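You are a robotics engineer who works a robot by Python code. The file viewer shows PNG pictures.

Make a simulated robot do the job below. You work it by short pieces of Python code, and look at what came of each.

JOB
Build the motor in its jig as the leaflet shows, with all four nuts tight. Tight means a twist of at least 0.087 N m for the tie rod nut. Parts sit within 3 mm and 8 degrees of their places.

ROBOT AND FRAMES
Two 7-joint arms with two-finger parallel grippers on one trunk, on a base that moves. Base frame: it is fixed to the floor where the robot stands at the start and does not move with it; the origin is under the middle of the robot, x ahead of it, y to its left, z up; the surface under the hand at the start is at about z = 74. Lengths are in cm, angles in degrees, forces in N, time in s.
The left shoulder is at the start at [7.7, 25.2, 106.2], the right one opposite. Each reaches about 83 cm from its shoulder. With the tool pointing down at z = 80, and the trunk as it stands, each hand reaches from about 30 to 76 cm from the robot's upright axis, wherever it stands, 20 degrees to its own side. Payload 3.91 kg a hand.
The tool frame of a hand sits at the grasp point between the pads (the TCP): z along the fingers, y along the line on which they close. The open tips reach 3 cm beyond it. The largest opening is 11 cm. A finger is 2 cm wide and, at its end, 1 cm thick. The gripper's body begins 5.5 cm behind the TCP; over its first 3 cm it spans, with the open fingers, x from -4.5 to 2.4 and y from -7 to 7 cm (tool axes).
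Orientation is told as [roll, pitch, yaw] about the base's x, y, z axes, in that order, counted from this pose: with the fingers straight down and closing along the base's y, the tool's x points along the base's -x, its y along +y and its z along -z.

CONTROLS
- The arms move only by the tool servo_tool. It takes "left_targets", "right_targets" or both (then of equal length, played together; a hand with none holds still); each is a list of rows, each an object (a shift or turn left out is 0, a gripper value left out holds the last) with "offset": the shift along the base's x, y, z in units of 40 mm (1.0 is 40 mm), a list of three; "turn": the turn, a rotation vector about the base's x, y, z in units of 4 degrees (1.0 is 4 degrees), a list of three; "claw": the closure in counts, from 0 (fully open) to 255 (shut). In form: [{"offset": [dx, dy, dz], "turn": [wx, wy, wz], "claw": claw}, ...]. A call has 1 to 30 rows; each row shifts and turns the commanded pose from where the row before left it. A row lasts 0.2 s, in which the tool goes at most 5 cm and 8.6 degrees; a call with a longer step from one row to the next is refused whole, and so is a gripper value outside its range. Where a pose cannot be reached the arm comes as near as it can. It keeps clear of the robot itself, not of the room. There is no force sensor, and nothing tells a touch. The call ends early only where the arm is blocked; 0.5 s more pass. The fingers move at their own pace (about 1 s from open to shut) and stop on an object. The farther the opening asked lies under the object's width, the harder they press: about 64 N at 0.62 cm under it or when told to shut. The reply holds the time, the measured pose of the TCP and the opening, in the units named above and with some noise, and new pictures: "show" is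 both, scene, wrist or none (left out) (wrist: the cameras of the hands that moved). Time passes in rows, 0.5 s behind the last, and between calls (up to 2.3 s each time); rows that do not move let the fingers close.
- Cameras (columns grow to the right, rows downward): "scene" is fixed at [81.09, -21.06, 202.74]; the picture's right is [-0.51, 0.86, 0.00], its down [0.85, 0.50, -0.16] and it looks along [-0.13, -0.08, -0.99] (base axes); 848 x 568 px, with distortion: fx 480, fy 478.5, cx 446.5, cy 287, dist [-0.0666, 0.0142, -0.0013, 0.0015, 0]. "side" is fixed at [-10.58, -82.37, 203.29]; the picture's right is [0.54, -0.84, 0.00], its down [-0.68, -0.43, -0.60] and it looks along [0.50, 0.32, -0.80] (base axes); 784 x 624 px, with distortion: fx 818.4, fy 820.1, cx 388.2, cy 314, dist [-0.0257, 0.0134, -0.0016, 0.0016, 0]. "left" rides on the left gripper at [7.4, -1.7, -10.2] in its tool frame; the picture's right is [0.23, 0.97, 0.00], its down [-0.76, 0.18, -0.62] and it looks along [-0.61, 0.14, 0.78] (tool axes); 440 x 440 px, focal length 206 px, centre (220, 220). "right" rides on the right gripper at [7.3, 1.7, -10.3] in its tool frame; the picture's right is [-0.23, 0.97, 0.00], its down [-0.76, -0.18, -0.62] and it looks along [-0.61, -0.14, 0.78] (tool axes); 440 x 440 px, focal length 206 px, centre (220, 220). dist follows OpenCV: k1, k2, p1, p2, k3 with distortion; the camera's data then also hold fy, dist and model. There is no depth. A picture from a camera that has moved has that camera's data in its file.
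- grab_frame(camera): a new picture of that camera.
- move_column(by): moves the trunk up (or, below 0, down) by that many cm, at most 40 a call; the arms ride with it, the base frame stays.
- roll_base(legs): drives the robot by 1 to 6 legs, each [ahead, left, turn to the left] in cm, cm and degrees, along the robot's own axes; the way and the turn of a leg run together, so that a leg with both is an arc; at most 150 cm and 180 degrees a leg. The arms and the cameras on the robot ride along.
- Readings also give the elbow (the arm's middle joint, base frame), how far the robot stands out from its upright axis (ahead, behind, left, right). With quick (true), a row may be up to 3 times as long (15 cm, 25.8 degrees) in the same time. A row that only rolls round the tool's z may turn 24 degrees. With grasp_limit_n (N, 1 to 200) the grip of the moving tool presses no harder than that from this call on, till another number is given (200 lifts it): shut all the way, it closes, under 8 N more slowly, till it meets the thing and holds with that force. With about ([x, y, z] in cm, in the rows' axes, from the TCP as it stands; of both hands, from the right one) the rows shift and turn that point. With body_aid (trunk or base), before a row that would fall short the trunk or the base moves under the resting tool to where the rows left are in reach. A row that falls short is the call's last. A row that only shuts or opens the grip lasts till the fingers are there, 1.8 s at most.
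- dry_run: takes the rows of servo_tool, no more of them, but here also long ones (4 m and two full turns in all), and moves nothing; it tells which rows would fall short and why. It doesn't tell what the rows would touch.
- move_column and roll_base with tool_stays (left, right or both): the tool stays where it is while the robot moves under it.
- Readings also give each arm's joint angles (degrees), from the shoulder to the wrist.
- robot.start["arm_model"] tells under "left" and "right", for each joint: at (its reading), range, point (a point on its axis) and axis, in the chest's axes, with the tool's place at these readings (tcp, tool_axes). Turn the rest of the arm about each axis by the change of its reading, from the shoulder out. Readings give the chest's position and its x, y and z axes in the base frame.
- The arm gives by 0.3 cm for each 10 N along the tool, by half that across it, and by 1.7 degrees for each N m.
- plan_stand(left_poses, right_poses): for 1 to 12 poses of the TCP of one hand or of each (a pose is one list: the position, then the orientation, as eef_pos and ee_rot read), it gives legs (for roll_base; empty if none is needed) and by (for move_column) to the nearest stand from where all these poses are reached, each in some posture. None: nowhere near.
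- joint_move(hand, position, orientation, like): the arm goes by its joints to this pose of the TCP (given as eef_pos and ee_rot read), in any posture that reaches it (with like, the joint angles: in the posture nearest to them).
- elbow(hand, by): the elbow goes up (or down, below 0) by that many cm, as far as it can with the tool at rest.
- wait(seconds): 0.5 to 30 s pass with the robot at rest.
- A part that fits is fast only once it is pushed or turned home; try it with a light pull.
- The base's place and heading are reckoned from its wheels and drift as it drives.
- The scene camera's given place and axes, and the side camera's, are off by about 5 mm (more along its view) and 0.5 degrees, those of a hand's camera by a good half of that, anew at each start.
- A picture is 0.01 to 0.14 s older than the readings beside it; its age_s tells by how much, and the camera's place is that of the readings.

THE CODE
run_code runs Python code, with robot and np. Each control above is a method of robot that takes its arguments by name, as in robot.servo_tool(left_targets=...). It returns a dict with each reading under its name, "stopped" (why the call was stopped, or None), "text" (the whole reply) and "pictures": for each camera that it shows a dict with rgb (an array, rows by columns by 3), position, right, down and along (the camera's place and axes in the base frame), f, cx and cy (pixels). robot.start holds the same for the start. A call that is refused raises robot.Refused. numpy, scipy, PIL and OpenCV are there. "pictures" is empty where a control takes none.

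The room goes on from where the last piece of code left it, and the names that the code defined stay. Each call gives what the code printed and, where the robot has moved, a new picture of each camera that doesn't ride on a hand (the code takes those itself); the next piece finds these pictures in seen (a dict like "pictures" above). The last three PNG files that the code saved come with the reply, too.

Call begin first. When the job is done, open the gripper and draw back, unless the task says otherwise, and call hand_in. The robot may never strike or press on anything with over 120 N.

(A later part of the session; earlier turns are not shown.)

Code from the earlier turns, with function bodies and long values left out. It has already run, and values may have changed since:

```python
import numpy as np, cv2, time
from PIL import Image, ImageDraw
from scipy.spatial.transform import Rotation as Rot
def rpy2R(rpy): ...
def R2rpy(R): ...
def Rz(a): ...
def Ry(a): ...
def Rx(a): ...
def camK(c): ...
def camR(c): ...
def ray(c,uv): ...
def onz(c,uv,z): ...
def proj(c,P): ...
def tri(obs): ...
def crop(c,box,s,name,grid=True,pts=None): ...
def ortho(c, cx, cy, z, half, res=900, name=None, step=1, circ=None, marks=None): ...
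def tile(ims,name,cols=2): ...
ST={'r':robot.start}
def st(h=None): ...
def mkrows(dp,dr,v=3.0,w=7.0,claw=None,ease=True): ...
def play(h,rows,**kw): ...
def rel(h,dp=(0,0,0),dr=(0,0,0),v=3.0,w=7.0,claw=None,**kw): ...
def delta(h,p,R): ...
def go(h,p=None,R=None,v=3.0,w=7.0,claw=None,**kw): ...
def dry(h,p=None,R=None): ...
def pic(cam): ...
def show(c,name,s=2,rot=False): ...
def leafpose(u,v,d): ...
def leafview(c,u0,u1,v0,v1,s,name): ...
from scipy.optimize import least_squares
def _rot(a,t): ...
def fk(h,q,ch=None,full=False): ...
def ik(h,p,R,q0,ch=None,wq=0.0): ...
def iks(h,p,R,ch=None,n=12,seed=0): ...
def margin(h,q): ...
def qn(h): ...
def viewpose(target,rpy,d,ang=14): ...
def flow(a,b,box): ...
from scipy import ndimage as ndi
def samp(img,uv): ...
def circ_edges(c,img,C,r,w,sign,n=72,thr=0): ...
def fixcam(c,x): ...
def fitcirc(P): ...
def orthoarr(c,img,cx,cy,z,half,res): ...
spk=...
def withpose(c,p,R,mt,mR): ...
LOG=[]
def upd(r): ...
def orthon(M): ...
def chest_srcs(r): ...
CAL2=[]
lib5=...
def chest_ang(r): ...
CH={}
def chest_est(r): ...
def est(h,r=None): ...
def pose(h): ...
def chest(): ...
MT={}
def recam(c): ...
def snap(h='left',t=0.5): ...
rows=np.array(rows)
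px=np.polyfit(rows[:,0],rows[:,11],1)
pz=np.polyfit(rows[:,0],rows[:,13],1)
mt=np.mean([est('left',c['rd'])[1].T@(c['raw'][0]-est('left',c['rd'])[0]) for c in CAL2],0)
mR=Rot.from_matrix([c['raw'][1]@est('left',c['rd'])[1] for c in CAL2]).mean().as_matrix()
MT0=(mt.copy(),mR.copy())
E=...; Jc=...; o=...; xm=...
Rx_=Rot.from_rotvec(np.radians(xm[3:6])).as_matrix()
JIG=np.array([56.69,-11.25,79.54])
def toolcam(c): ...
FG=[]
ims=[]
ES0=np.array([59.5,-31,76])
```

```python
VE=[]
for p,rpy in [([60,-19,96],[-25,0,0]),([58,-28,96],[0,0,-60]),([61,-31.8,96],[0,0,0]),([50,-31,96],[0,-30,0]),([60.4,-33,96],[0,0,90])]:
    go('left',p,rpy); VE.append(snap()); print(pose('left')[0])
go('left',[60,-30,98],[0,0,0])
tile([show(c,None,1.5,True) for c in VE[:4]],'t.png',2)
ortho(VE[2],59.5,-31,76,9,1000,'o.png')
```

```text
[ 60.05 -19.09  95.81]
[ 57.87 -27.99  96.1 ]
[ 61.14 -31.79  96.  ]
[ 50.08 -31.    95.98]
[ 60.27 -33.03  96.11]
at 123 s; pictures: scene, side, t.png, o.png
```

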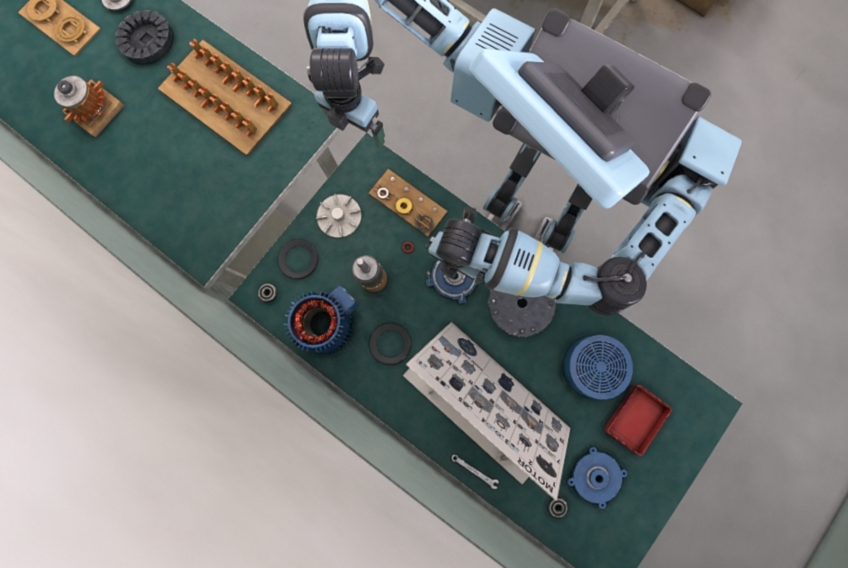

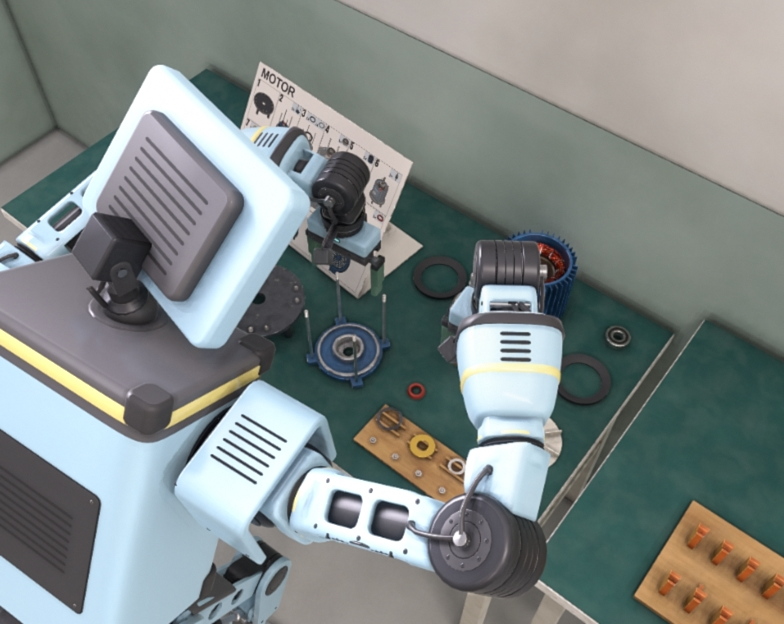

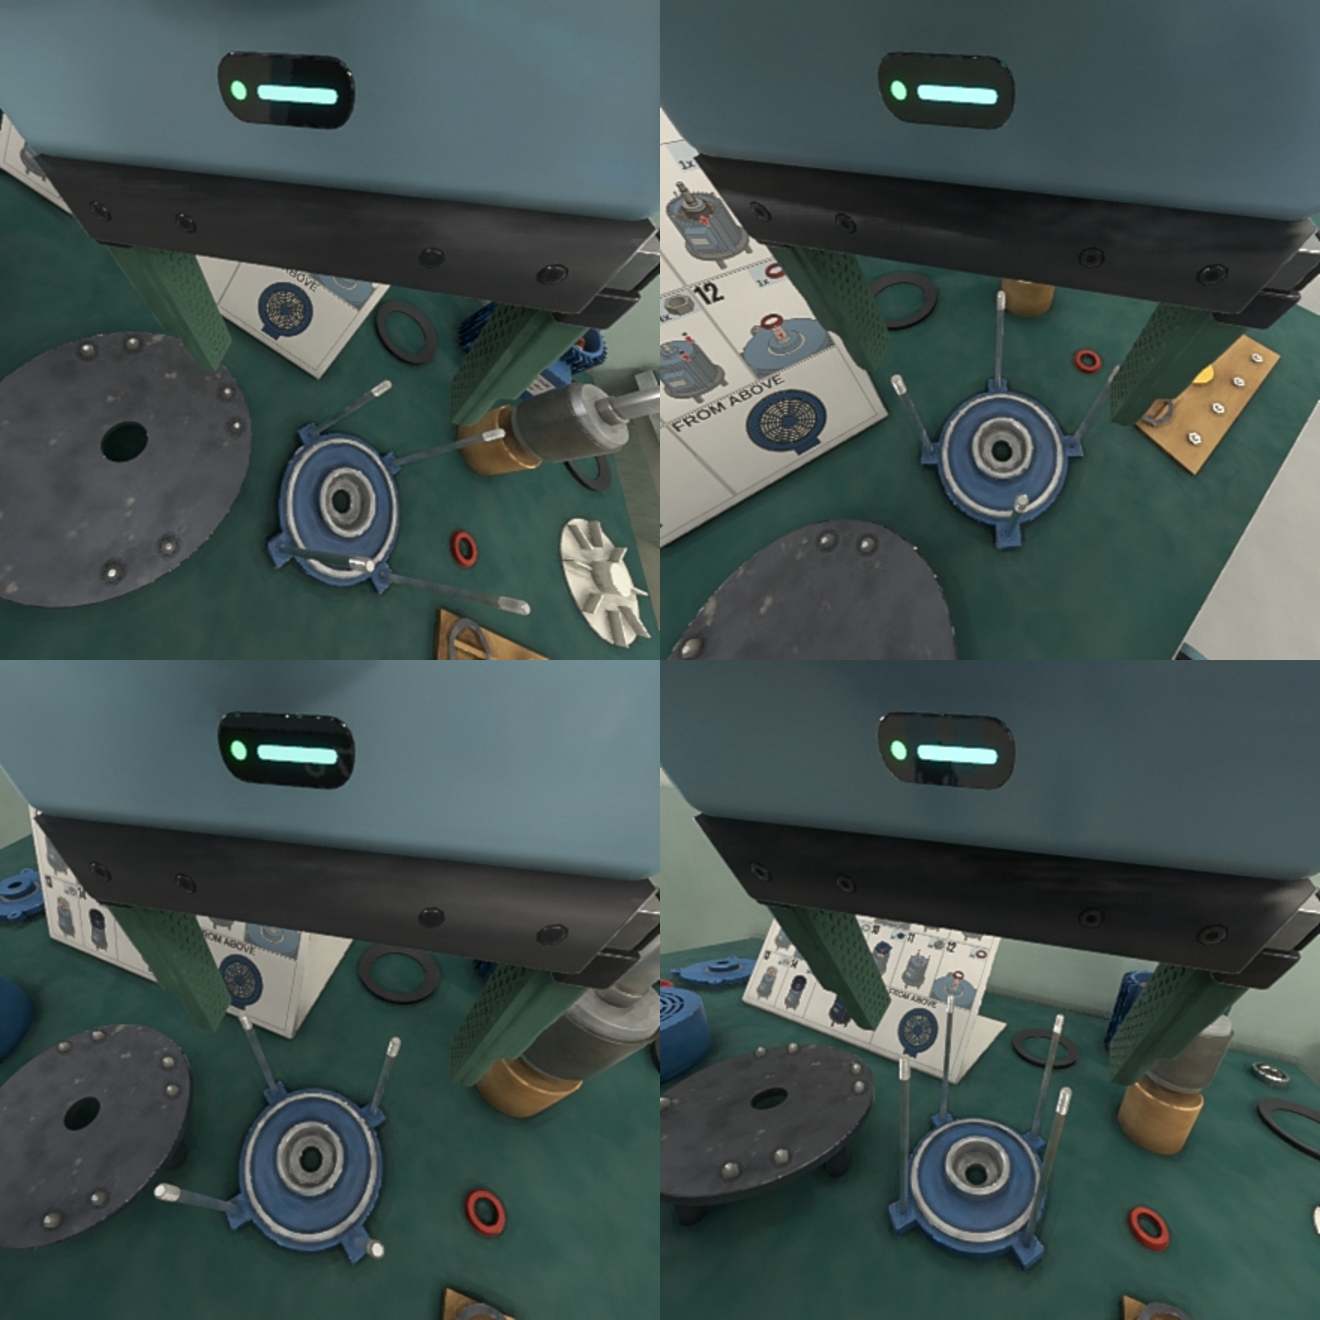

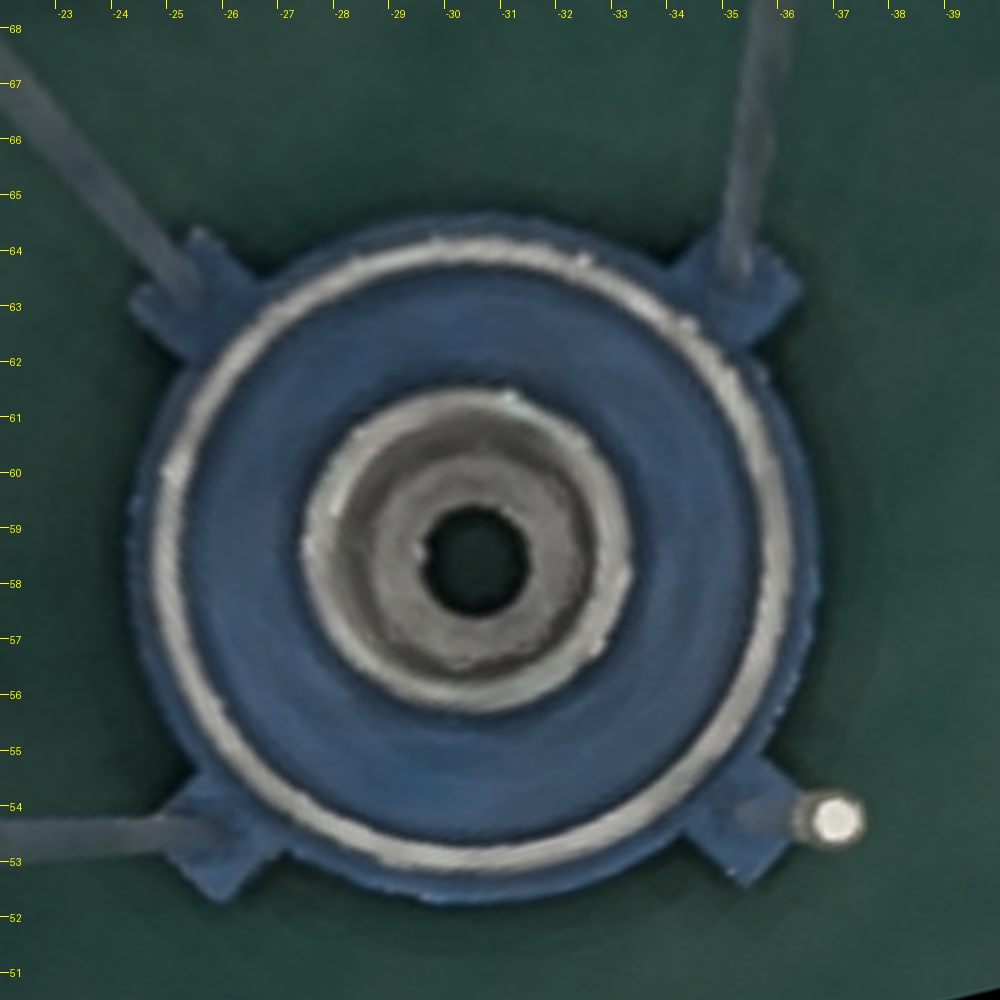

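```python
lib6 = r'''
from scipy import ndimage as ndi
def chan(c,k):
    im=c['rgb'].astype(float)
    if callable(k): return k(im)
    return {'r':im[...,0],'g':im[...,1],'b':im[...,2],'l':im.mean(2),'g-r':im[...,1]-im[...,0],'b-g':im[...,2]-im[...,1],'r-g':im[...,0]-im[...,1],'r-b':im[...,0]-im[...,2],'b-r':im[...,2]-im[...,0]}[k]
def edges(c,img,C,r,w,sign,n=72,thr=0,sel=None,ax=None):
    a=np.linspace(0,2*np.pi,n,endpoint=False); rr=np.linspace(r-w,r+w,41)
    if sel is not None:
        d=np.array(c['position'])[:2]-np.array(C)[:2]; rel=np.abs((np.degrees(a-np.arctan2(d[1],d[0]))+180)%360-180)
        a=a[(rel>=sel[0])&(rel<=sel[1])]
    n=len(a)
    P=np.array(C)[None,None,:]+np.stack([np.cos(a)[:,None]*rr,np.sin(a)[:,None]*rr,0*a[:,None]*rr],-1)
    uv=proj(c,P.reshape(-1,3)).reshape(n,41,2); V=ndi.map_coordinates(img,[uv[...,1],uv[...,0]],order=3,mode='nearest')
    H,W=img.shape; out=[]
    for i in range(n):
        if uv[i].min()<2 or uv[i,:,0].max()>W-3 or uv[i,:,1].max()>H-3: continue
        g=np.gradient(ndi.gaussian_filter1d(V[i],1.5,mode='nearest'))/(rr[1]-rr[0]); g=g*sign if sign else np.abs(g)
        k=np.argmax(g)
        if k<3 or k>37 or g[k]<thr: continue
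        d=(g[k-1]-g[k+1])/(2*(g[k-1]-2*g[k]+g[k+1])-1e-9)
        out.append(uv[i,k]+d*(uv[i,k+1]-uv[i,k-1])/2)
    return np.array(out).reshape(-1,2)
def cfit(cs,C,r,k='l',sign=-1,w=0.3,sel=None,thr=20,fix='',its=3,n=72,quiet=False):
    """fit a level circle; sign=+1: channel rises outward; sel: angles from the camera side (0 near,180 far)"""
    if isinstance(cs,dict): cs=[cs]
    x=np.r_[np.array(C,float),r]; free=[i for i,nm in enumerate('xyzr') if nm not in fix]; ims=[chan(c,k) for c in cs]
    for it in range(its):
        E=[edges(c,im,x[:3],x[3],w if it<its-1 else max(w*.6,min(w,0.15)),sign,n,thr,sel) for c,im in zip(cs,ims)]
        def f(v):
            y=x.copy(); y[free]=v
            return np.concatenate([np.linalg.norm(onz(c,e,y[2])[:,:2]-y[:2],axis=1)-y[3] for c,e in zip(cs,E) if len(e)])
        s=least_squares(f,x[free],loss='cauchy',f_scale=0.03); x[free]=s.x
    if not quiet: print('circle',np.round(x,3).tolist(),'n',len(s.fun),'med %.3f'%np.median(np.abs(s.fun)),'inl %.2f'%(np.abs(s.fun)<0.05).mean())
    return x
def side(c,C,z0,z1,half,s=60,name=None,az=None):
    """the upright plane through C that faces the camera"""
    d=np.array(C[:2],float)-np.array(c['position'])[:2]; d/=np.linalg.norm(d)
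    if az is not None: d=np.array([np.cos(np.radians(az)),np.sin(np.radians(az))])
    e=np.array([d[1],-d[0]]); U,Z=np.meshgrid(np.arange(-half,half,1/s),np.arange(z1,z0,-1/s))
    P=np.c_[C[0]+U.ravel()*e[0],C[1]+U.ravel()*e[1],Z.ravel()]; uv=proj(c,P).astype(np.float32)
    I=Image.fromarray(cv2.remap(c['rgb'],uv[:,0].reshape(U.shape),uv[:,1].reshape(U.shape),cv2.INTER_CUBIC)); D=ImageDraw.Draw(I)
    for z in np.arange(np.ceil(z0),z1):
        v=(z1-z)*s; D.line([(0,v),(8,v)],fill=(255,255,0)); D.text((10,v-5),'%g'%z,fill=(255,255,0)); D.line([(half*s-3,v),(half*s+3,v)],fill=(255,0,255))
    for u in np.arange(np.ceil(-half),half):
        x=(u+half)*s; D.line([(x,0),(x,8)],fill=(255,255,0)); D.text((x+2,8),'%g'%u,fill=(255,255,0))
    if name: I.save(name)
    return I
def ring(x,y,z,r,n=48):
    a=np.linspace(0,2*np.pi,n,endpoint=False); return np.c_[x+r*np.cos(a),y+r*np.sin(a),np.full(n,z)]
'''
open('lib6.py','w').write(lib6); exec(lib6)
cfit(VE,[58.5,-30.45,76],5.7,'r',-1,0.3,sel=(80,180))
cfit(VE,[58.5,-30.45,76],5.3,'r',1,0.3,sel=(0,100))
cfit(VE,[58.3,-30.5,77],2.8,'r',-1,0.4,sel=(80,180))
cfit(VE,[58.3,-30.5,77],2.3,'r',1,0.3,sel=(0,100))
cfit(VE,[58.5,-30.45,75],1.0,'r',1,0.3,sel=(80,180))
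cfit(VE,[58.5,-30.45,75],6.3,'b-g',-1,0.4,sel=(80,180),thr=8)
side(VE[3],[58.5,-30.45],68,94,9,50,'s.png')
# rod tips from the four views
T=lambda u,v,k:(439.5-((u-660*(k%2))/1.5-.0)+.0,439.5-((v-660*(k//2))/1.5))
for o in [[(388,385,0),(897,379,1),(245,1018,2),(950,998,3)],[(501,433,0),(1002,294,1),(396,1040,2),(1059,1018,3)],[(526,608,0),(376,1251,2),(1066,1091,3)],[(369,567,0),(1022,500,1),(161,1192,2),(904,1058,3)]]:
    print(tri([(VE[k],T(u,v,k)) for u,v,k in o]))
```

```text
circle [58.541, -30.469, 75.371, 5.834] n 200 med 0.030 inl 0.72
circle [58.56, -30.464, 75.355, 5.37] n 196 med 0.024 inl 0.78
circle [58.549, -30.471, 76.102, 2.908] n 200 med 0.030 inl 0.71
circle [58.516, -30.446, 76.105, 2.379] n 200 med 0.036 inl 0.67
circle [58.566, -30.451, 74.538, 1.064] n 200 med 0.027 inl 0.65
circle [58.556, -30.474, 75.146, 6.461] n 178 med 0.046 inl 0.53
(array([ 63.33, -25.42,  89.59]), [array([ 0.7, -0.7]), array([-0.3, -0.8]), array([0.7, 1.3]), array([-1.1,  0.1])])
(array([ 63.68, -35.25,  89.63]), [array([0.3, 0.1]), array([ 0.9, -0.6]), array([-0.2, -1.4]), array([-0.9,  0.9])])
(array([ 53.79, -35.5 ,  89.72]), [array([ 0.7, -0.6]), array([-0.6,  0.3]), array([-0.1,  0.6])])
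(array([ 53.48, -25.65,  89.68]), [array([0.5, 0.2]), array([-0.4, -0.9]), array([-0.1,  0.1]), array([-0.8,  0.4])])
at 123 s; pictures: s.png
```

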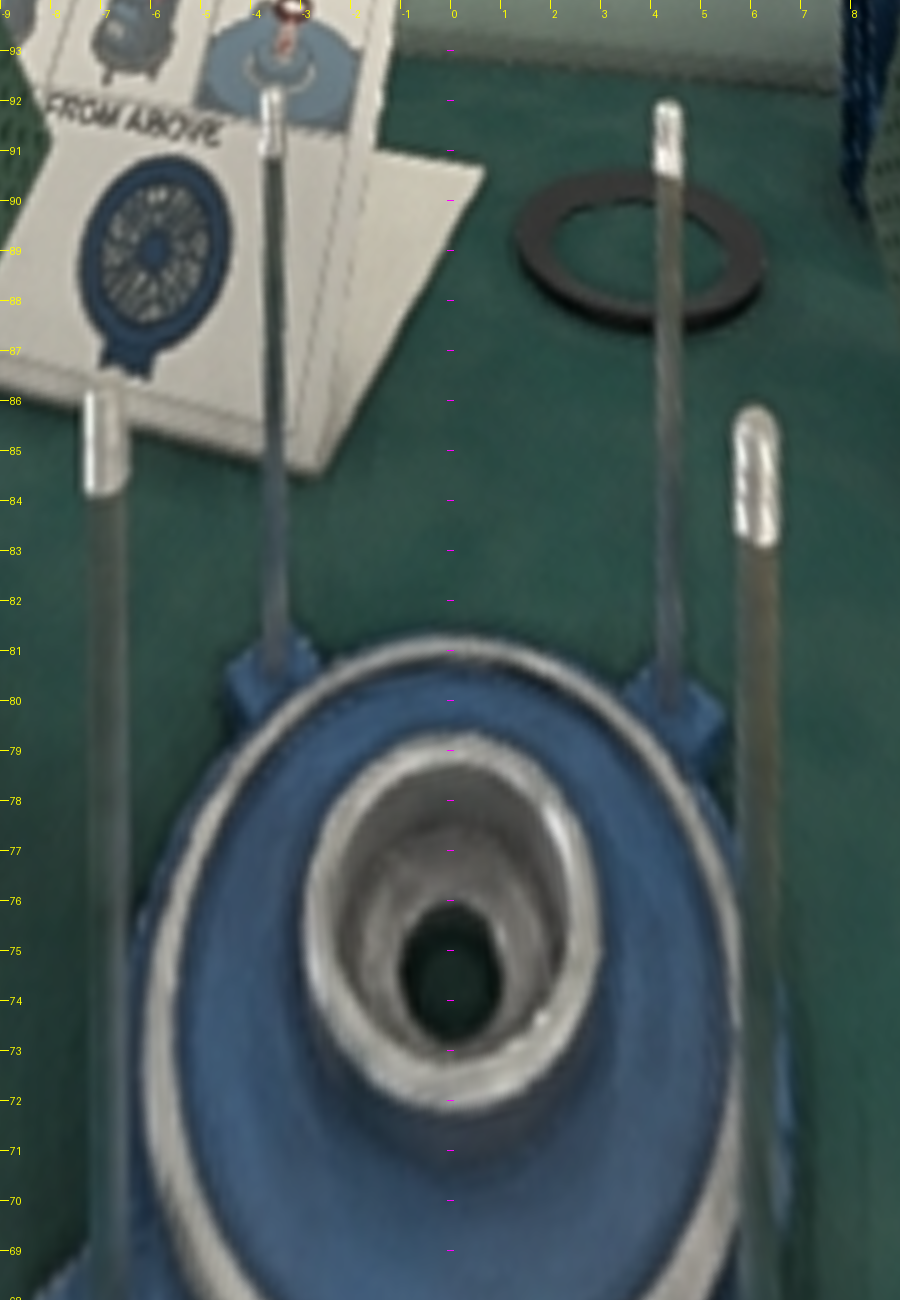

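```python
def chest_at(x,y,hd=0,pit=32):
    loc=np.array([np.polyval(CH['x'],pit-32),CH['y'],np.polyval(CH['z'],pit-32)])
    return np.array([x,y,0])+Rz(hd)@loc,Rz(hd)@Ry(pit)
def reach(h,p,rpy,ch,q0=None):
    q,e=ik(h,np.array(p,float),rpy,qn(h) if q0 is None else q0,ch,wq=0.0005); return q,e
tg={'right':[('stator',[88.5,-54,88]),('statorUp',[88.5,-54,100]),('bear1',[90,-73,77]),('ring1',[84.5,-36.7,77]),('nut',[45.5,-46,78]),('nut4',[44.7,-60.5,78]),('jigLo',[56.7,-11.25,83]),('jigHi',[56.7,-11.25,112])],
    'left':[('bear2',[98.8,22.6,77]),('top',[87,27.5,79]),('jigLo',[56.7,-11.25,83]),('jigHi',[56.7,-11.25,112]),('nut',[46,-45.5,78]),('nut4',[44.7,-60.5,78]),('es',[58.5,-30.5,78])]}
qr0=np.array([125.,25,-85,100,-80,90,-100])*np.array([1,1,-1,1,-1,-1,-1])
print(fk('right',qr0)[0],R2rpy(fk('right',qr0)[1]))
for b in [(18,-20),(23,-22),(23,-30)]:
    ch=chest_at(*b); print(b)
    for h in tg:
        for nm,p in tg[h]:
            q,e=reach(h,p,[0,0,0],ch,qr0 if h=='right' else None); print('  ',h,nm,q.round(),round(e,2))
s=seen['side']; crop(s,(290,140,410,310),7,'s.png')
```

```text
[ 36.07 -89.45 128.92] [177.94   7.22 -25.24]
(18, -20)
   right stator [ 113.   15.  -38.   24.   41. -100.    0.] 0.0
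   right statorUp [ 131.   12.  -66.   11.   66. -103.   -3.] 0.64
   right bear1 [108.  26. -34.  11.  39. -79. -19.] 5.81
   right ring1 [100.  12. -59.  48.  57. -94.  30.] 0.0
   right nut [-42. 120.  44. 143.  73. -65.  83.] 3.13
   right nut4 [-16.  67.  33. 142.  68. -92.  37.] 0.0
   right jigLo [113.  -1. -90.  98.  82. -91.  98.] 0.0
   right jigHi [ 147.   -4.  -74.   81.  113. -106.   92.] 0.0
   left bear2 [ 115.   25.  -97.   27.  -90.   69. -171.] 11.17
   left top [ 116.   40.  -96.   44.  -90.   76. -171.] 4.58
   left jigLo [122.  30. -99. 123. -95.  82. -87.] 0.0
   left jigHi [151.  28. -80. 107. -57. 104. -94.] 0.0
   left nut [  97.  -22.  -90.   85. -114.   92.  -75.] 4.2
   left nut4 [  94.  -22.  -90.   82. -118.   79.  -77.] 16.72
   left es [ 116.   -4. -100.   90.  -96.   80.  -85.] 0.0
(23, -22)
   right stator [ 111.   33.  -65.   59.   72. -101.   23.] 0.0
   right statorUp [ 127.   31.  -73.   53.   81. -108.   22.] 0.0
   right bear1 [107.  25. -29.  11.  35. -84. -20.] 1.34
   right ring1 [100.  20. -69.  68.  66. -93.  44.] 0.0
   right nut [-51. 125.  51. 143.  72. -68.  89.] 6.89
   right nut4 [-21.  62.  36. 143.  68. -92.  33.] 3.72
   right jigLo [114.  -5. -92. 102.  82. -91. 107.] 0.0
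   right jigHi [ 148.   -7.  -73.   86.  116. -105.  100.] 0.0
   left bear2 [ 114.   30.  -97.   33.  -90.   71. -171.] 8.12
   left top [ 116.   48.  -95.   54.  -90.   78. -171.] 2.71
   left jigLo [ 122.   34. -100.  134.  -97.   83.  -79.] 0.0
   left jigHi [151.  32. -75. 117. -53. 104. -87.] 0.0
   left nut [  91.  -22.  -90.   92. -119.   98.  -69.] 3.53
   left nut4 [  88.  -22.  -90.   88. -124.   84.  -73.] 15.8
   left es [ 116.   -1. -102.  102.  -98.   80.  -75.] 0.0
(23, -30)
   right stator [ 112.   26.  -69.   61.   74. -100.   32.] 0.0
   right statorUp [ 127.   24.  -75.   55.   84. -107.   30.] 0.0
   right bear1 [ 98.  24. -29.  32.  36. -94.  -7.] 0.0
   right ring1 [101.   9. -71.  60.  64. -93.  48.] 0.0
   right nut [  72.   35.  -71.  143.   59. -114.   96.] 4.93
   right nut4 [  19.   51.   -2.  143.   60. -112.   45.] 6.89
   right jigLo [113. -19. -91.  84.  81. -91. 102.] 0.0
   right jigHi [ 151.  -21.  -74.   66.  114. -105.   94.] 0.0
   left bear2 [ 115.   36. -100.   36.  -90.   68. -171.] 11.01
   left top [ 118.   53. -101.   55.  -90.   73. -171.] 6.58
   left jigLo [119.  52. -97. 140. -99.  85. -91.] 0.0
   left jigHi [151.  46. -74. 122. -52. 109. -95.] 0.0
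   left nut [ 111.  -18. -101.  103. -102.   85.  -57.] 0.0
   left nut4 [  89.  -22.  -90.   91. -122.   92.  -71.] 9.37
   left es [ 117.   13. -103.  116. -100.   79.  -75.] 0.0
at 123 s; pictures: s.png
```

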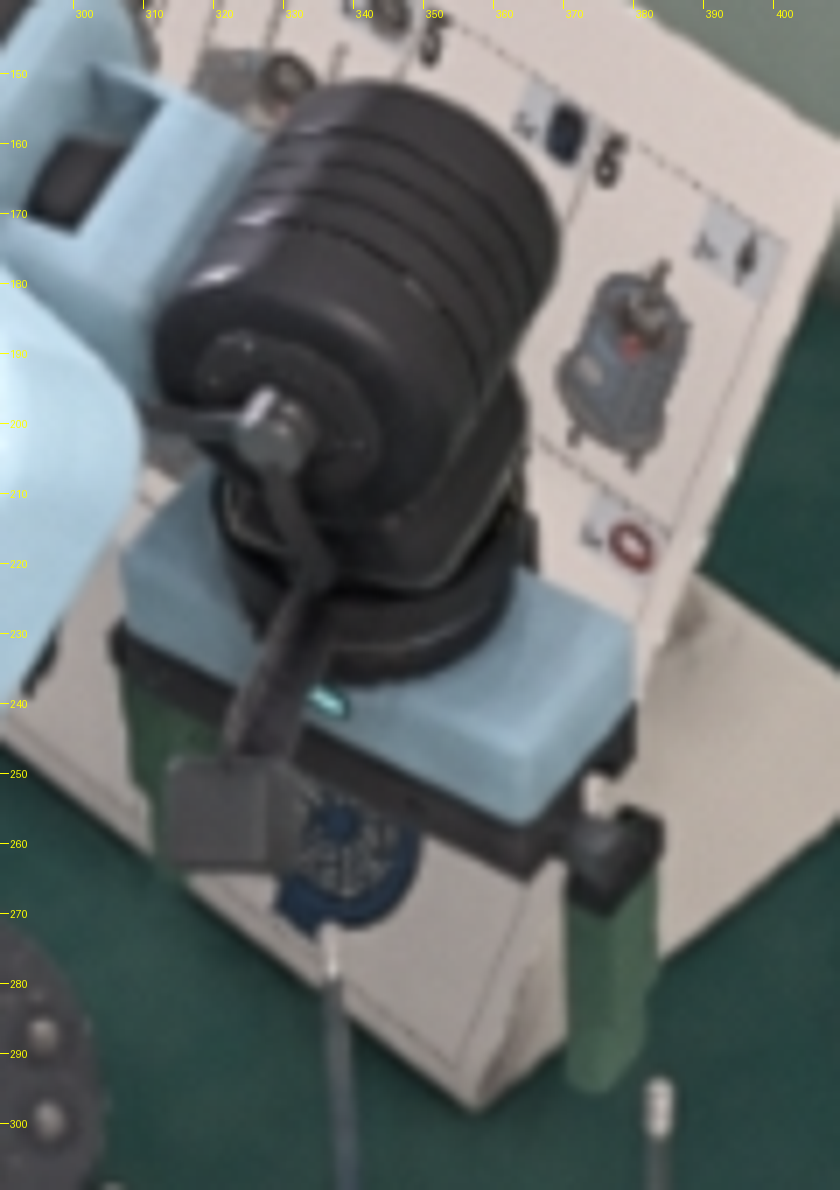

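```python
for c in CAL2: recam(c)
def avgortho(cs,x,y,z,half,res=700,**kw):
    A=np.array([np.array(ortho(c,x,y,z,half,res,step=0),float) for c in cs]); A[A.sum(-1)==0]=np.nan
    return np.nan_to_num(np.nanmedian(A,0))
cs=[CAL2[i] for i in (0,1,2,3,4,5,6,7,11,12,13,14)]
def rotview(A,ang): return Image.fromarray(np.clip(A*1.8,0,255).astype(np.uint8)).rotate(ang,Image.BICUBIC)
ims=[]
for z in (79.54,80.2):
    I=rotview(avgortho(cs,JIG[0],JIG[1],z,10,700),-39); D=ImageDraw.Draw(I)
    for k in range(-9,10):
        D.line([(350+35*k,345),(350+35*k,355)],fill=(255,255,0)); D.line([(345,350+35*k),(355,350+35*k)],fill=(255,255,0))
    D.line([(350,0),(350,700)],fill=(255,0,255)); D.line([(0,350),(700,350)],fill=(255,0,255)); ims.append(I)
I=rotview(avgortho(VE,58.55,-30.46,74.9,10,700),-46.5); D=ImageDraw.Draw(I);D.line([(350,0),(350,700)],fill=(255,0,255)); D.line([(0,350),(700,350)],fill=(255,0,255)); ims.append(I)
ims.append(side(VE[3],[JIG[0]+7.7*np.cos(np.radians(231)),JIG[1]+7.7*np.sin(np.radians(231))],76,83,3.5,100))
tile(ims,'t.png',2)
```

```text
at 123 s; pictures: t.png
```

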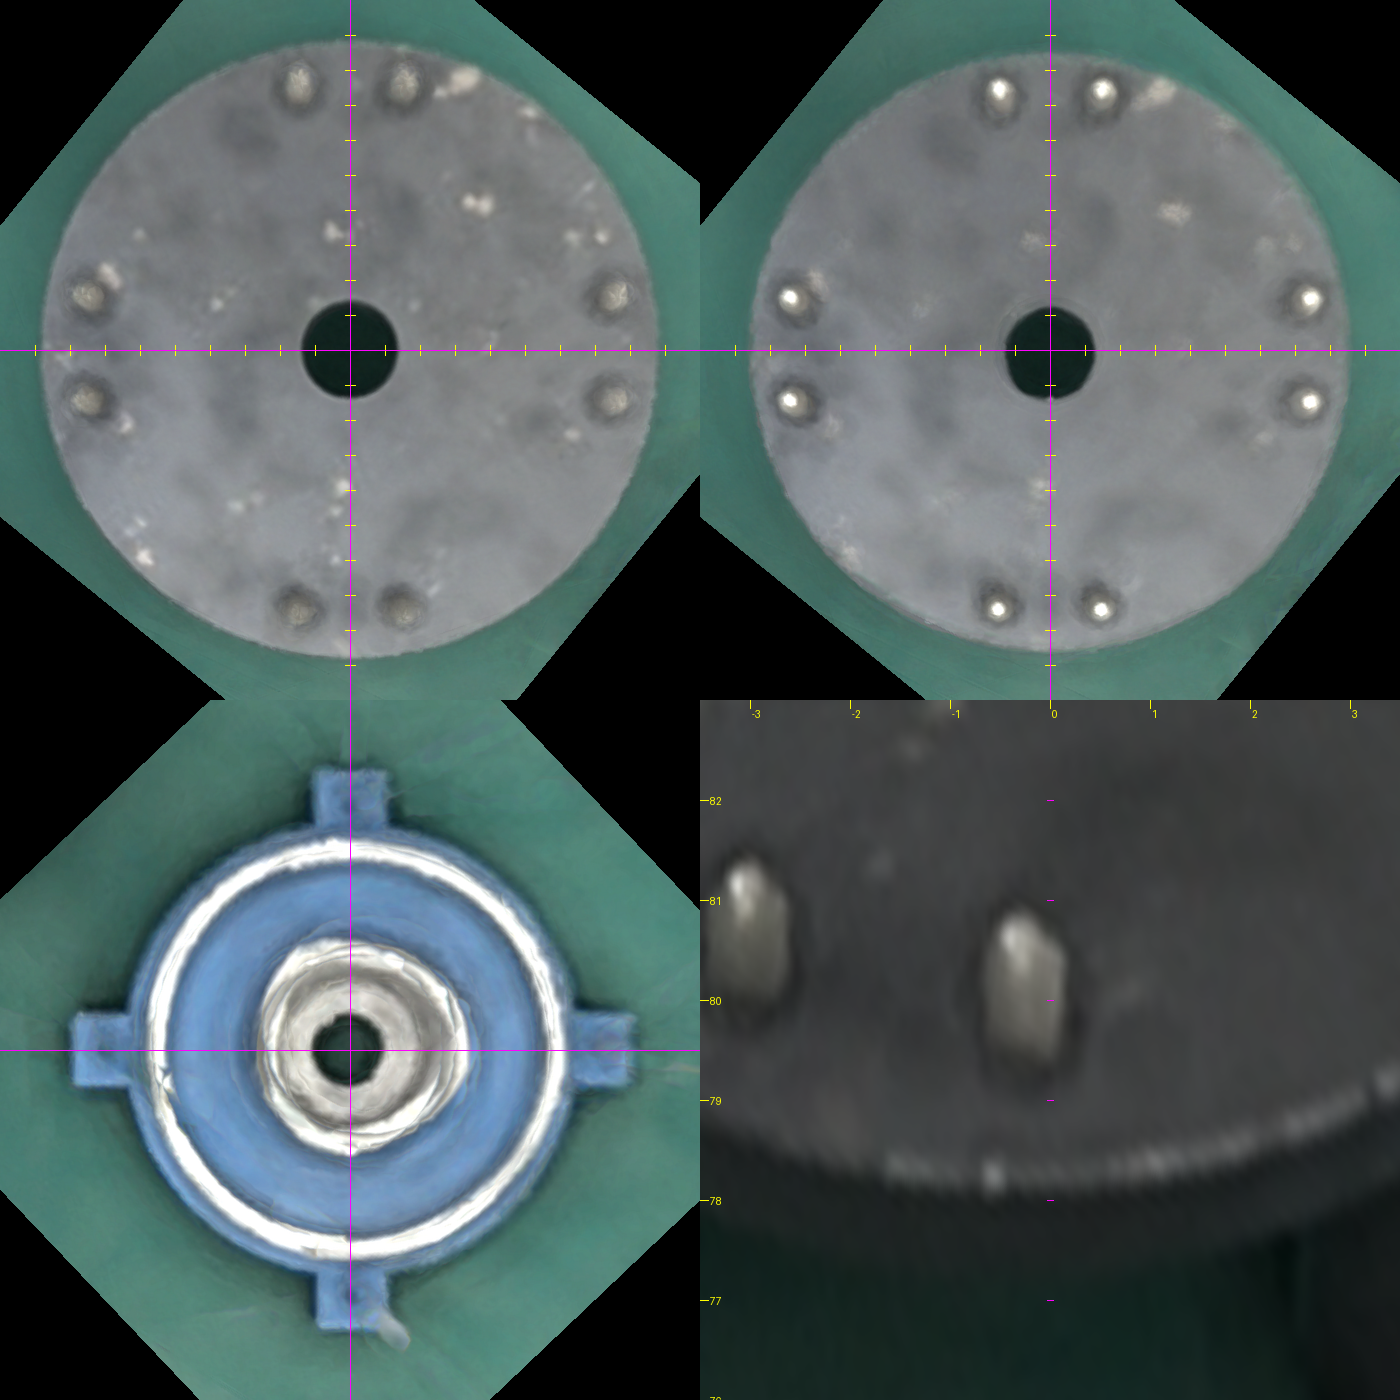

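```python
lib7 = r'''
def claw_of(g): return int(round(np.clip(255*(1-g/11),0,255)))
def fine(h,p,R,tol=0.03,tolr=0.12,n=4,verbose=False,v=3.0,w=7.0,**kw):
    for i in range(n+1):
        dp,dr=delta(h,p,R)
        if verbose: print('   err',dp,dr)
        if (np.abs(dp).max()<tol and np.abs(dr).max()<tolr) or i==n: break
        r=play(h,mkrows(dp,dr,v,w)+[{}],**kw)
        if r['stopped'] or 'short' in r['text']: break
    return dp,dr
def grip(h,g,lim=None):
    kw={} if lim is None else {'grasp_limit_n':lim}
    play(h,[{'claw':claw_of(g)}],**kw); upd(robot.wait(seconds=0.5)); return ST['r'][h+'_finger_gap']
def ps(h='left'):
    p,R=pose(h); print(h,p,R2rpy(R),'gap',ST['r'][h+'_finger_gap'],'q',qn(h).round())
def planez(cs,x,y,z0,half=4,rng=0.8):
    zs=np.arange(z0-rng,z0+rng,0.05); sc=[]
    for z in zs:
        O=[]
        for c in cs:
            o=np.array(ortho(c,x,y,z,half,80,step=0),float).mean(2); o=ndi.gaussian_filter(o,1.2)-ndi.gaussian_filter(o,7); O.append((o/o.std()).ravel())
        sc.append(np.corrcoef(O)[np.triu_indices(len(O),1)].mean())
    k=int(np.argmax(sc)); return zs[k],sc[k]
'''
open('lib7.py','w').write(lib7); exec(lib7)
print(planez(VE,69,-37,74,3,1.5),planez([VE[0],VE[2],VE[3]],56,-41.5,74,2.5,1.5))
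ES=np.array([58.55,-30.46])
grip('left',7.6)
fine('left',[*ES,95],[0,0,1.7],verbose=True)
fine('left',[*ES,88],[0,0,1.7],verbose=True,v=1.5)
c=snap(); show(c,'l.png',2,True)
```

```text
(np.float64(74.2499999999999), np.float64(0.05859163714600639)) (np.float64(74.49999999999989), np.float64(0.6349606639591435))
   err [-1.54 -0.48 -3.01] [-0.08 -0.04  1.77]
   err [ 0.05 -0.03  0.04] [-0.23  0.04 -0.07]
   err [ 0.04 -0.07 -0.02] [ 0.19 -0.14 -0.13]
   err [-0.03  0.03 -0.02] [ 0.19 -0.05 -0.03]
   err [-0.03  0.03 -0.02] [ 0.2  -0.05 -0.03]
   err [-0.03  0.03 -7.02] [ 0.2  -0.05 -0.03]
   err [0.06 0.07 0.06] [-0.42 -0.01 -0.01]
   err [-0.07 -0.03 -0.07] [-0.05  0.29 -0.09]
   err [-0.03 -0.03  0.08] [ 0.19 -0.21 -0.09]
   err [-0.03 -0.03  0.  ] [ 0.2 -0.2 -0.1]
at 131 s; pictures: scene, side, l.png
```

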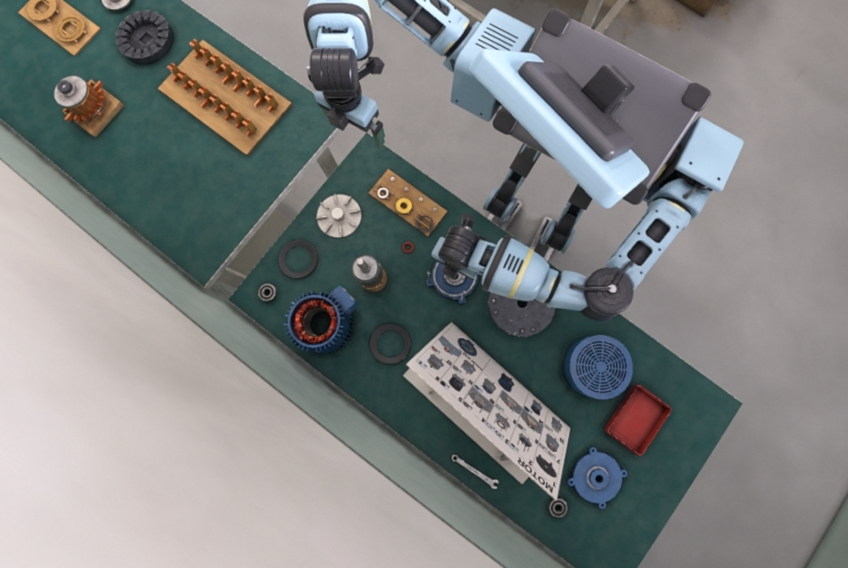

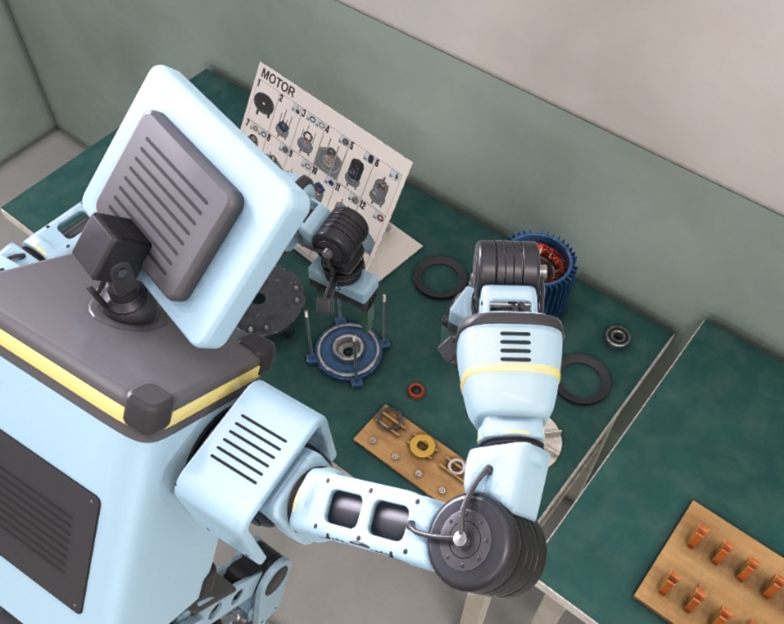

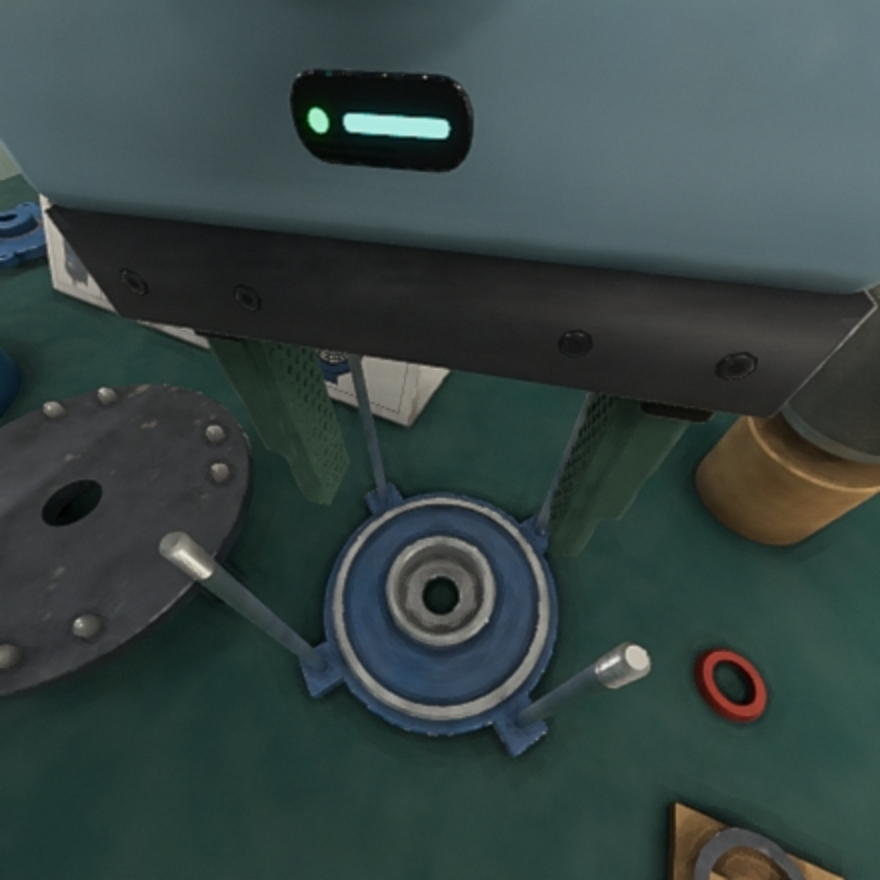

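```python
VE.append(c)
cfit([c],[58.55,-30.46,75.36],5.83,'r',-1,0.3,sel=(60,180),fix='z')
cfit(VE,[58.55,-30.46,76.1],2.9,'r',-1,0.3,sel=(60,180))
cfit(VE,[58.55,-30.46,75.2],6.45,'b-g',-1,0.3,sel=(90,180),thr=8)
print(planez([VE[2],VE[3],c],51,-39,74.2,2.5,1.),planez([VE[2],VE[3],c,VE[0]],60,-40.5,74.2,2.,1.),planez([VE[2],VE[3],c],47,-30,74.2,3.,1.))
cfit([VE[0],VE[1],VE[2],VE[3],c],[58.3,-45.3,75],1.6,'r-g',-1,0.6,sel=(90,180))
cfit([VE[0],VE[1],VE[2],VE[3],c],[58.3,-45.3,74.3],1.6,'r-g',-1,0.6,sel=(0,80))
tile([side(VE[3],[58.55-4.56,-30.46+4.56],72,79,3.5,100),side(VE[0],[58.55-3,-30.46+5.7],72,79,3.5,100)],'t.png')
```

```text
circle [58.616, -30.5, 75.36, 5.893] n 48 med 0.020 inl 0.83
circle [58.56, -30.47, 76.088, 2.918] n 288 med 0.033 inl 0.69
circle [58.564, -30.484, 75.123, 6.477] n 187 med 0.048 inl 0.52
(np.float64(75.0499999999999), np.float64(0.12995143562329292)) (np.float64(74.09999999999995), np.float64(0.30345539373969993)) (np.float64(74.8999999999999), np.float64(0.19454946477253246))
circle [58.294, -45.768, 74.571, 1.473] n 180 med 0.034 inl 0.67
circle [58.303, -45.859, 73.826, 1.522] n 160 med 0.040 inl 0.56
at 131 s; pictures: t.png
```

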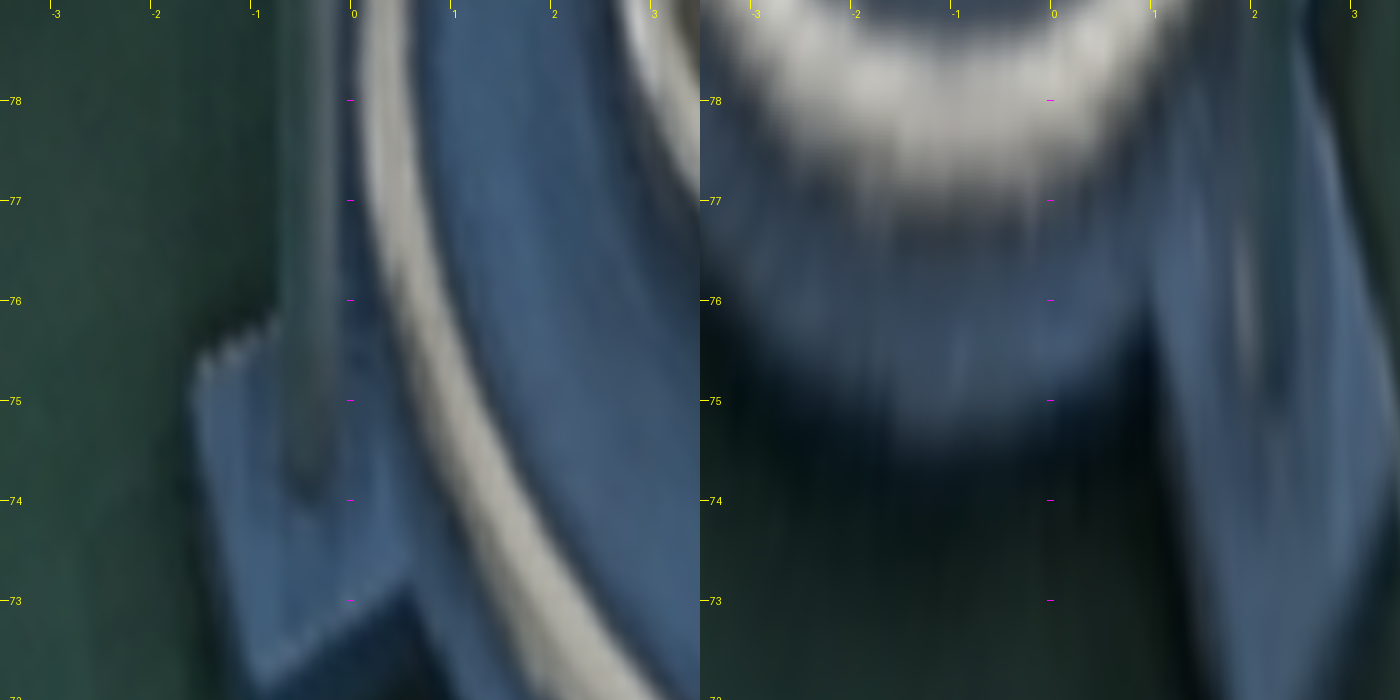

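```python
ES=np.array([58.57,-30.47])
fine('left',[*ES,82],[0,0,1.7],v=1.0,n=1); c1=snap()
fine('left',[*ES,78.7],[0,0,1.7],v=0.6,n=3); ps()
z0=pose('left')[0][2]
for i in range(10):
    rel('left',[0,0,-0.12]); p,R=pose('left'); print(i,round(z0-0.12*(i+1),2),p,R2rpy(R),ST['r']['left_eef_pos'])
    if p[2]-(z0-0.12*(i+1))>0.2: break
c=snap(); tile([show(c1,None,1.5,True),show(c,None,1.5,True)],'l.png')
```

```text
left [ 58.64 -30.41  78.71] [0.18 0.19 1.8 ] gap 7.6 q [ 118.   -5. -100.   78.  -92.   80.  -95.]
0 78.59 [ 58.74 -30.53  78.63] [0.1  0.11 1.77] [58.66, -30.48, 78.6]
1 78.47 [ 58.69 -30.52  78.51] [0.11 0.19 1.76] [58.67, -30.48, 78.57]
2 78.35 [ 58.67 -30.57  78.39] [0.11 0.16 1.74] [58.67, -30.42, 78.41]
3 78.23 [ 58.64 -30.61  78.21] [0.13 0.12 1.69] [58.69, -30.63, 78.2]
4 78.11 [ 58.65 -30.58  78.08] [0.14 0.18 1.78] [58.71, -30.61, 78.1]
5 77.99 [ 58.64 -30.61  78.02] [0.05 0.17 1.76] [58.7, -30.58, 78.0]
6 77.87 [ 58.64 -30.61  78.02] [0.05 0.17 1.76] [58.7, -30.58, 78.0]
7 77.75 [ 58.68 -30.59  78.06] [-0.05  0.06  1.74] [58.7, -30.57, 77.99]
at 140 s; pictures: scene, side, l.png
```

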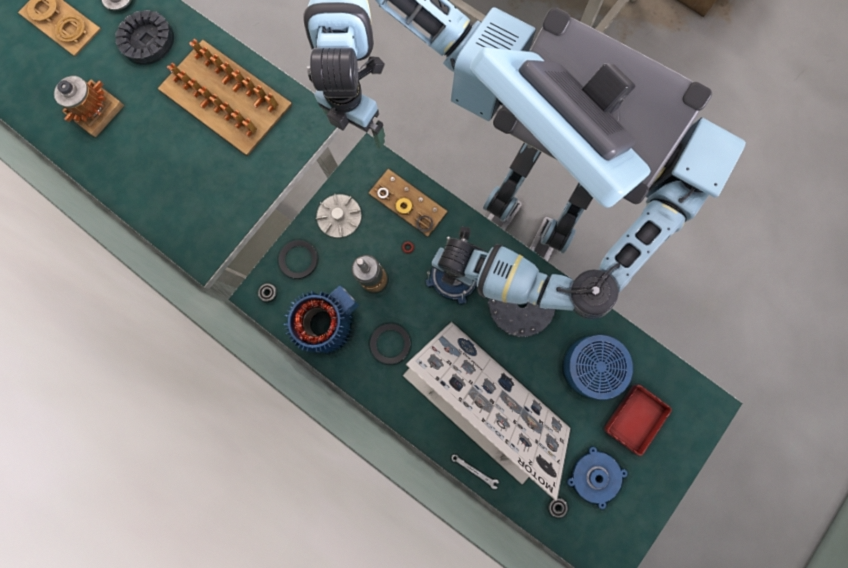

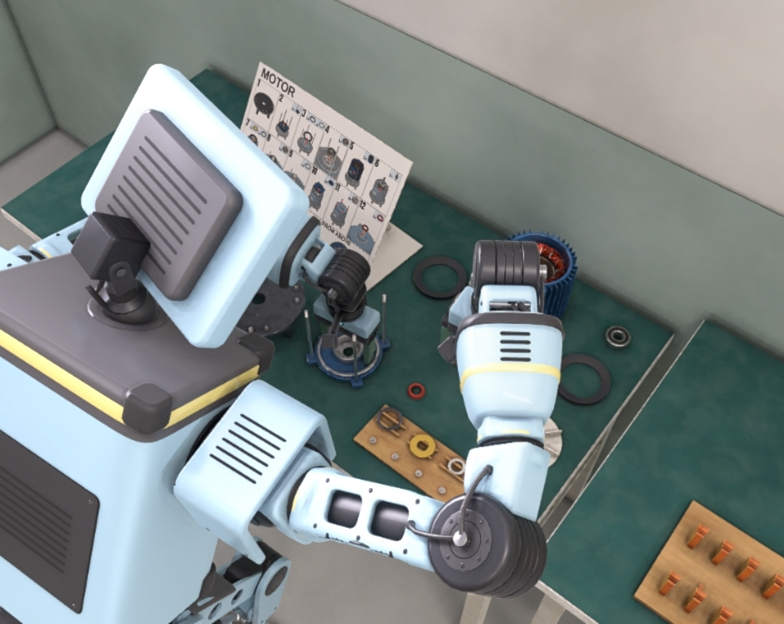

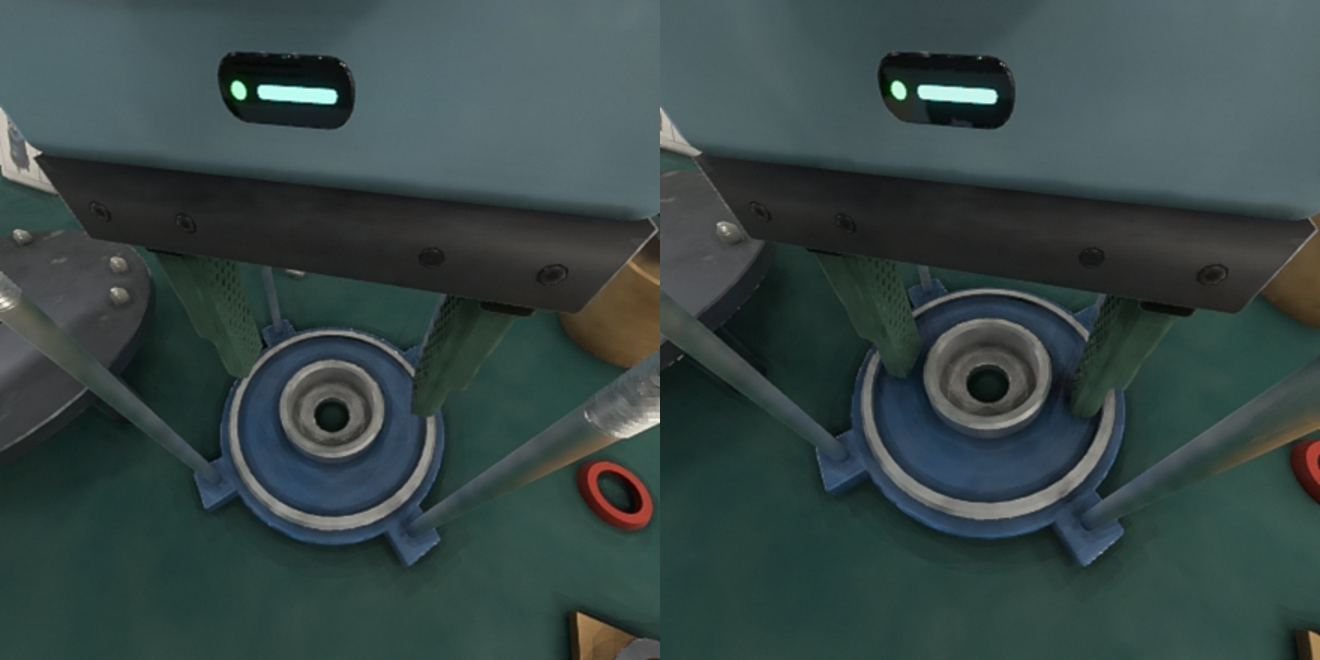

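```python
rel('left',[-0.08,0.12,0.4]); ps()
fine('left',[*ES,78.13],[0,0,1.7],n=3,verbose=True); ps()
print(grip('left',0,lim=50)); ps()
c=snap(); cfit([c],[58.55,-30.46,75.36],5.83,'r',-1,0.3,sel=(0,180),fix='z');cfit([c],[58.55,-30.46,76.1],2.9,'r',-1,0.3,sel=(0,180),fix='z')
rel('left',[0,0,1.5],v=0.5); ps(); c=snap(); show(c,'l.png',2,True)
```

```text
left [ 58.57 -30.49  78.05] [0.14 0.17 1.76] gap 7.6 q [ 117.   -5. -101.   78.  -93.   79.  -95.]
   err [0.   0.02 0.08] [-0.13 -0.17 -0.06]
   err [ 0.   -0.04 -0.07] [ 0.25  0.13 -0.03]
   err [-0.    0.02  0.06] [-0.14 -0.16 -0.06]
   err [-0.02 -0.02 -0.07] [-0.13 -0.2  -0.09]
left [ 58.59 -30.45  78.2 ] [0.13 0.19 1.79] gap 7.6 q [ 117.   -5. -101.   78.  -93.   79.  -95.]
5.75
left [ 58.59 -30.44  78.19] [-0.15 -0.05  1.74] gap 5.75 q [ 117.   -5. -101.   78.  -93.   79.  -95.]
circle [58.607, -30.457, 75.36, 5.916] n 66 med 0.012 inl 0.80
circle [58.643, -30.445, 76.1, 2.947] n 72 med 0.010 inl 0.81
left [ 58.62 -30.46  79.64] [-0.07 -0.02  1.82] gap 5.75 q [ 118.   -5. -100.   79.  -92.   80.  -94.]
at 146 s; pictures: scene, side, l.png
```

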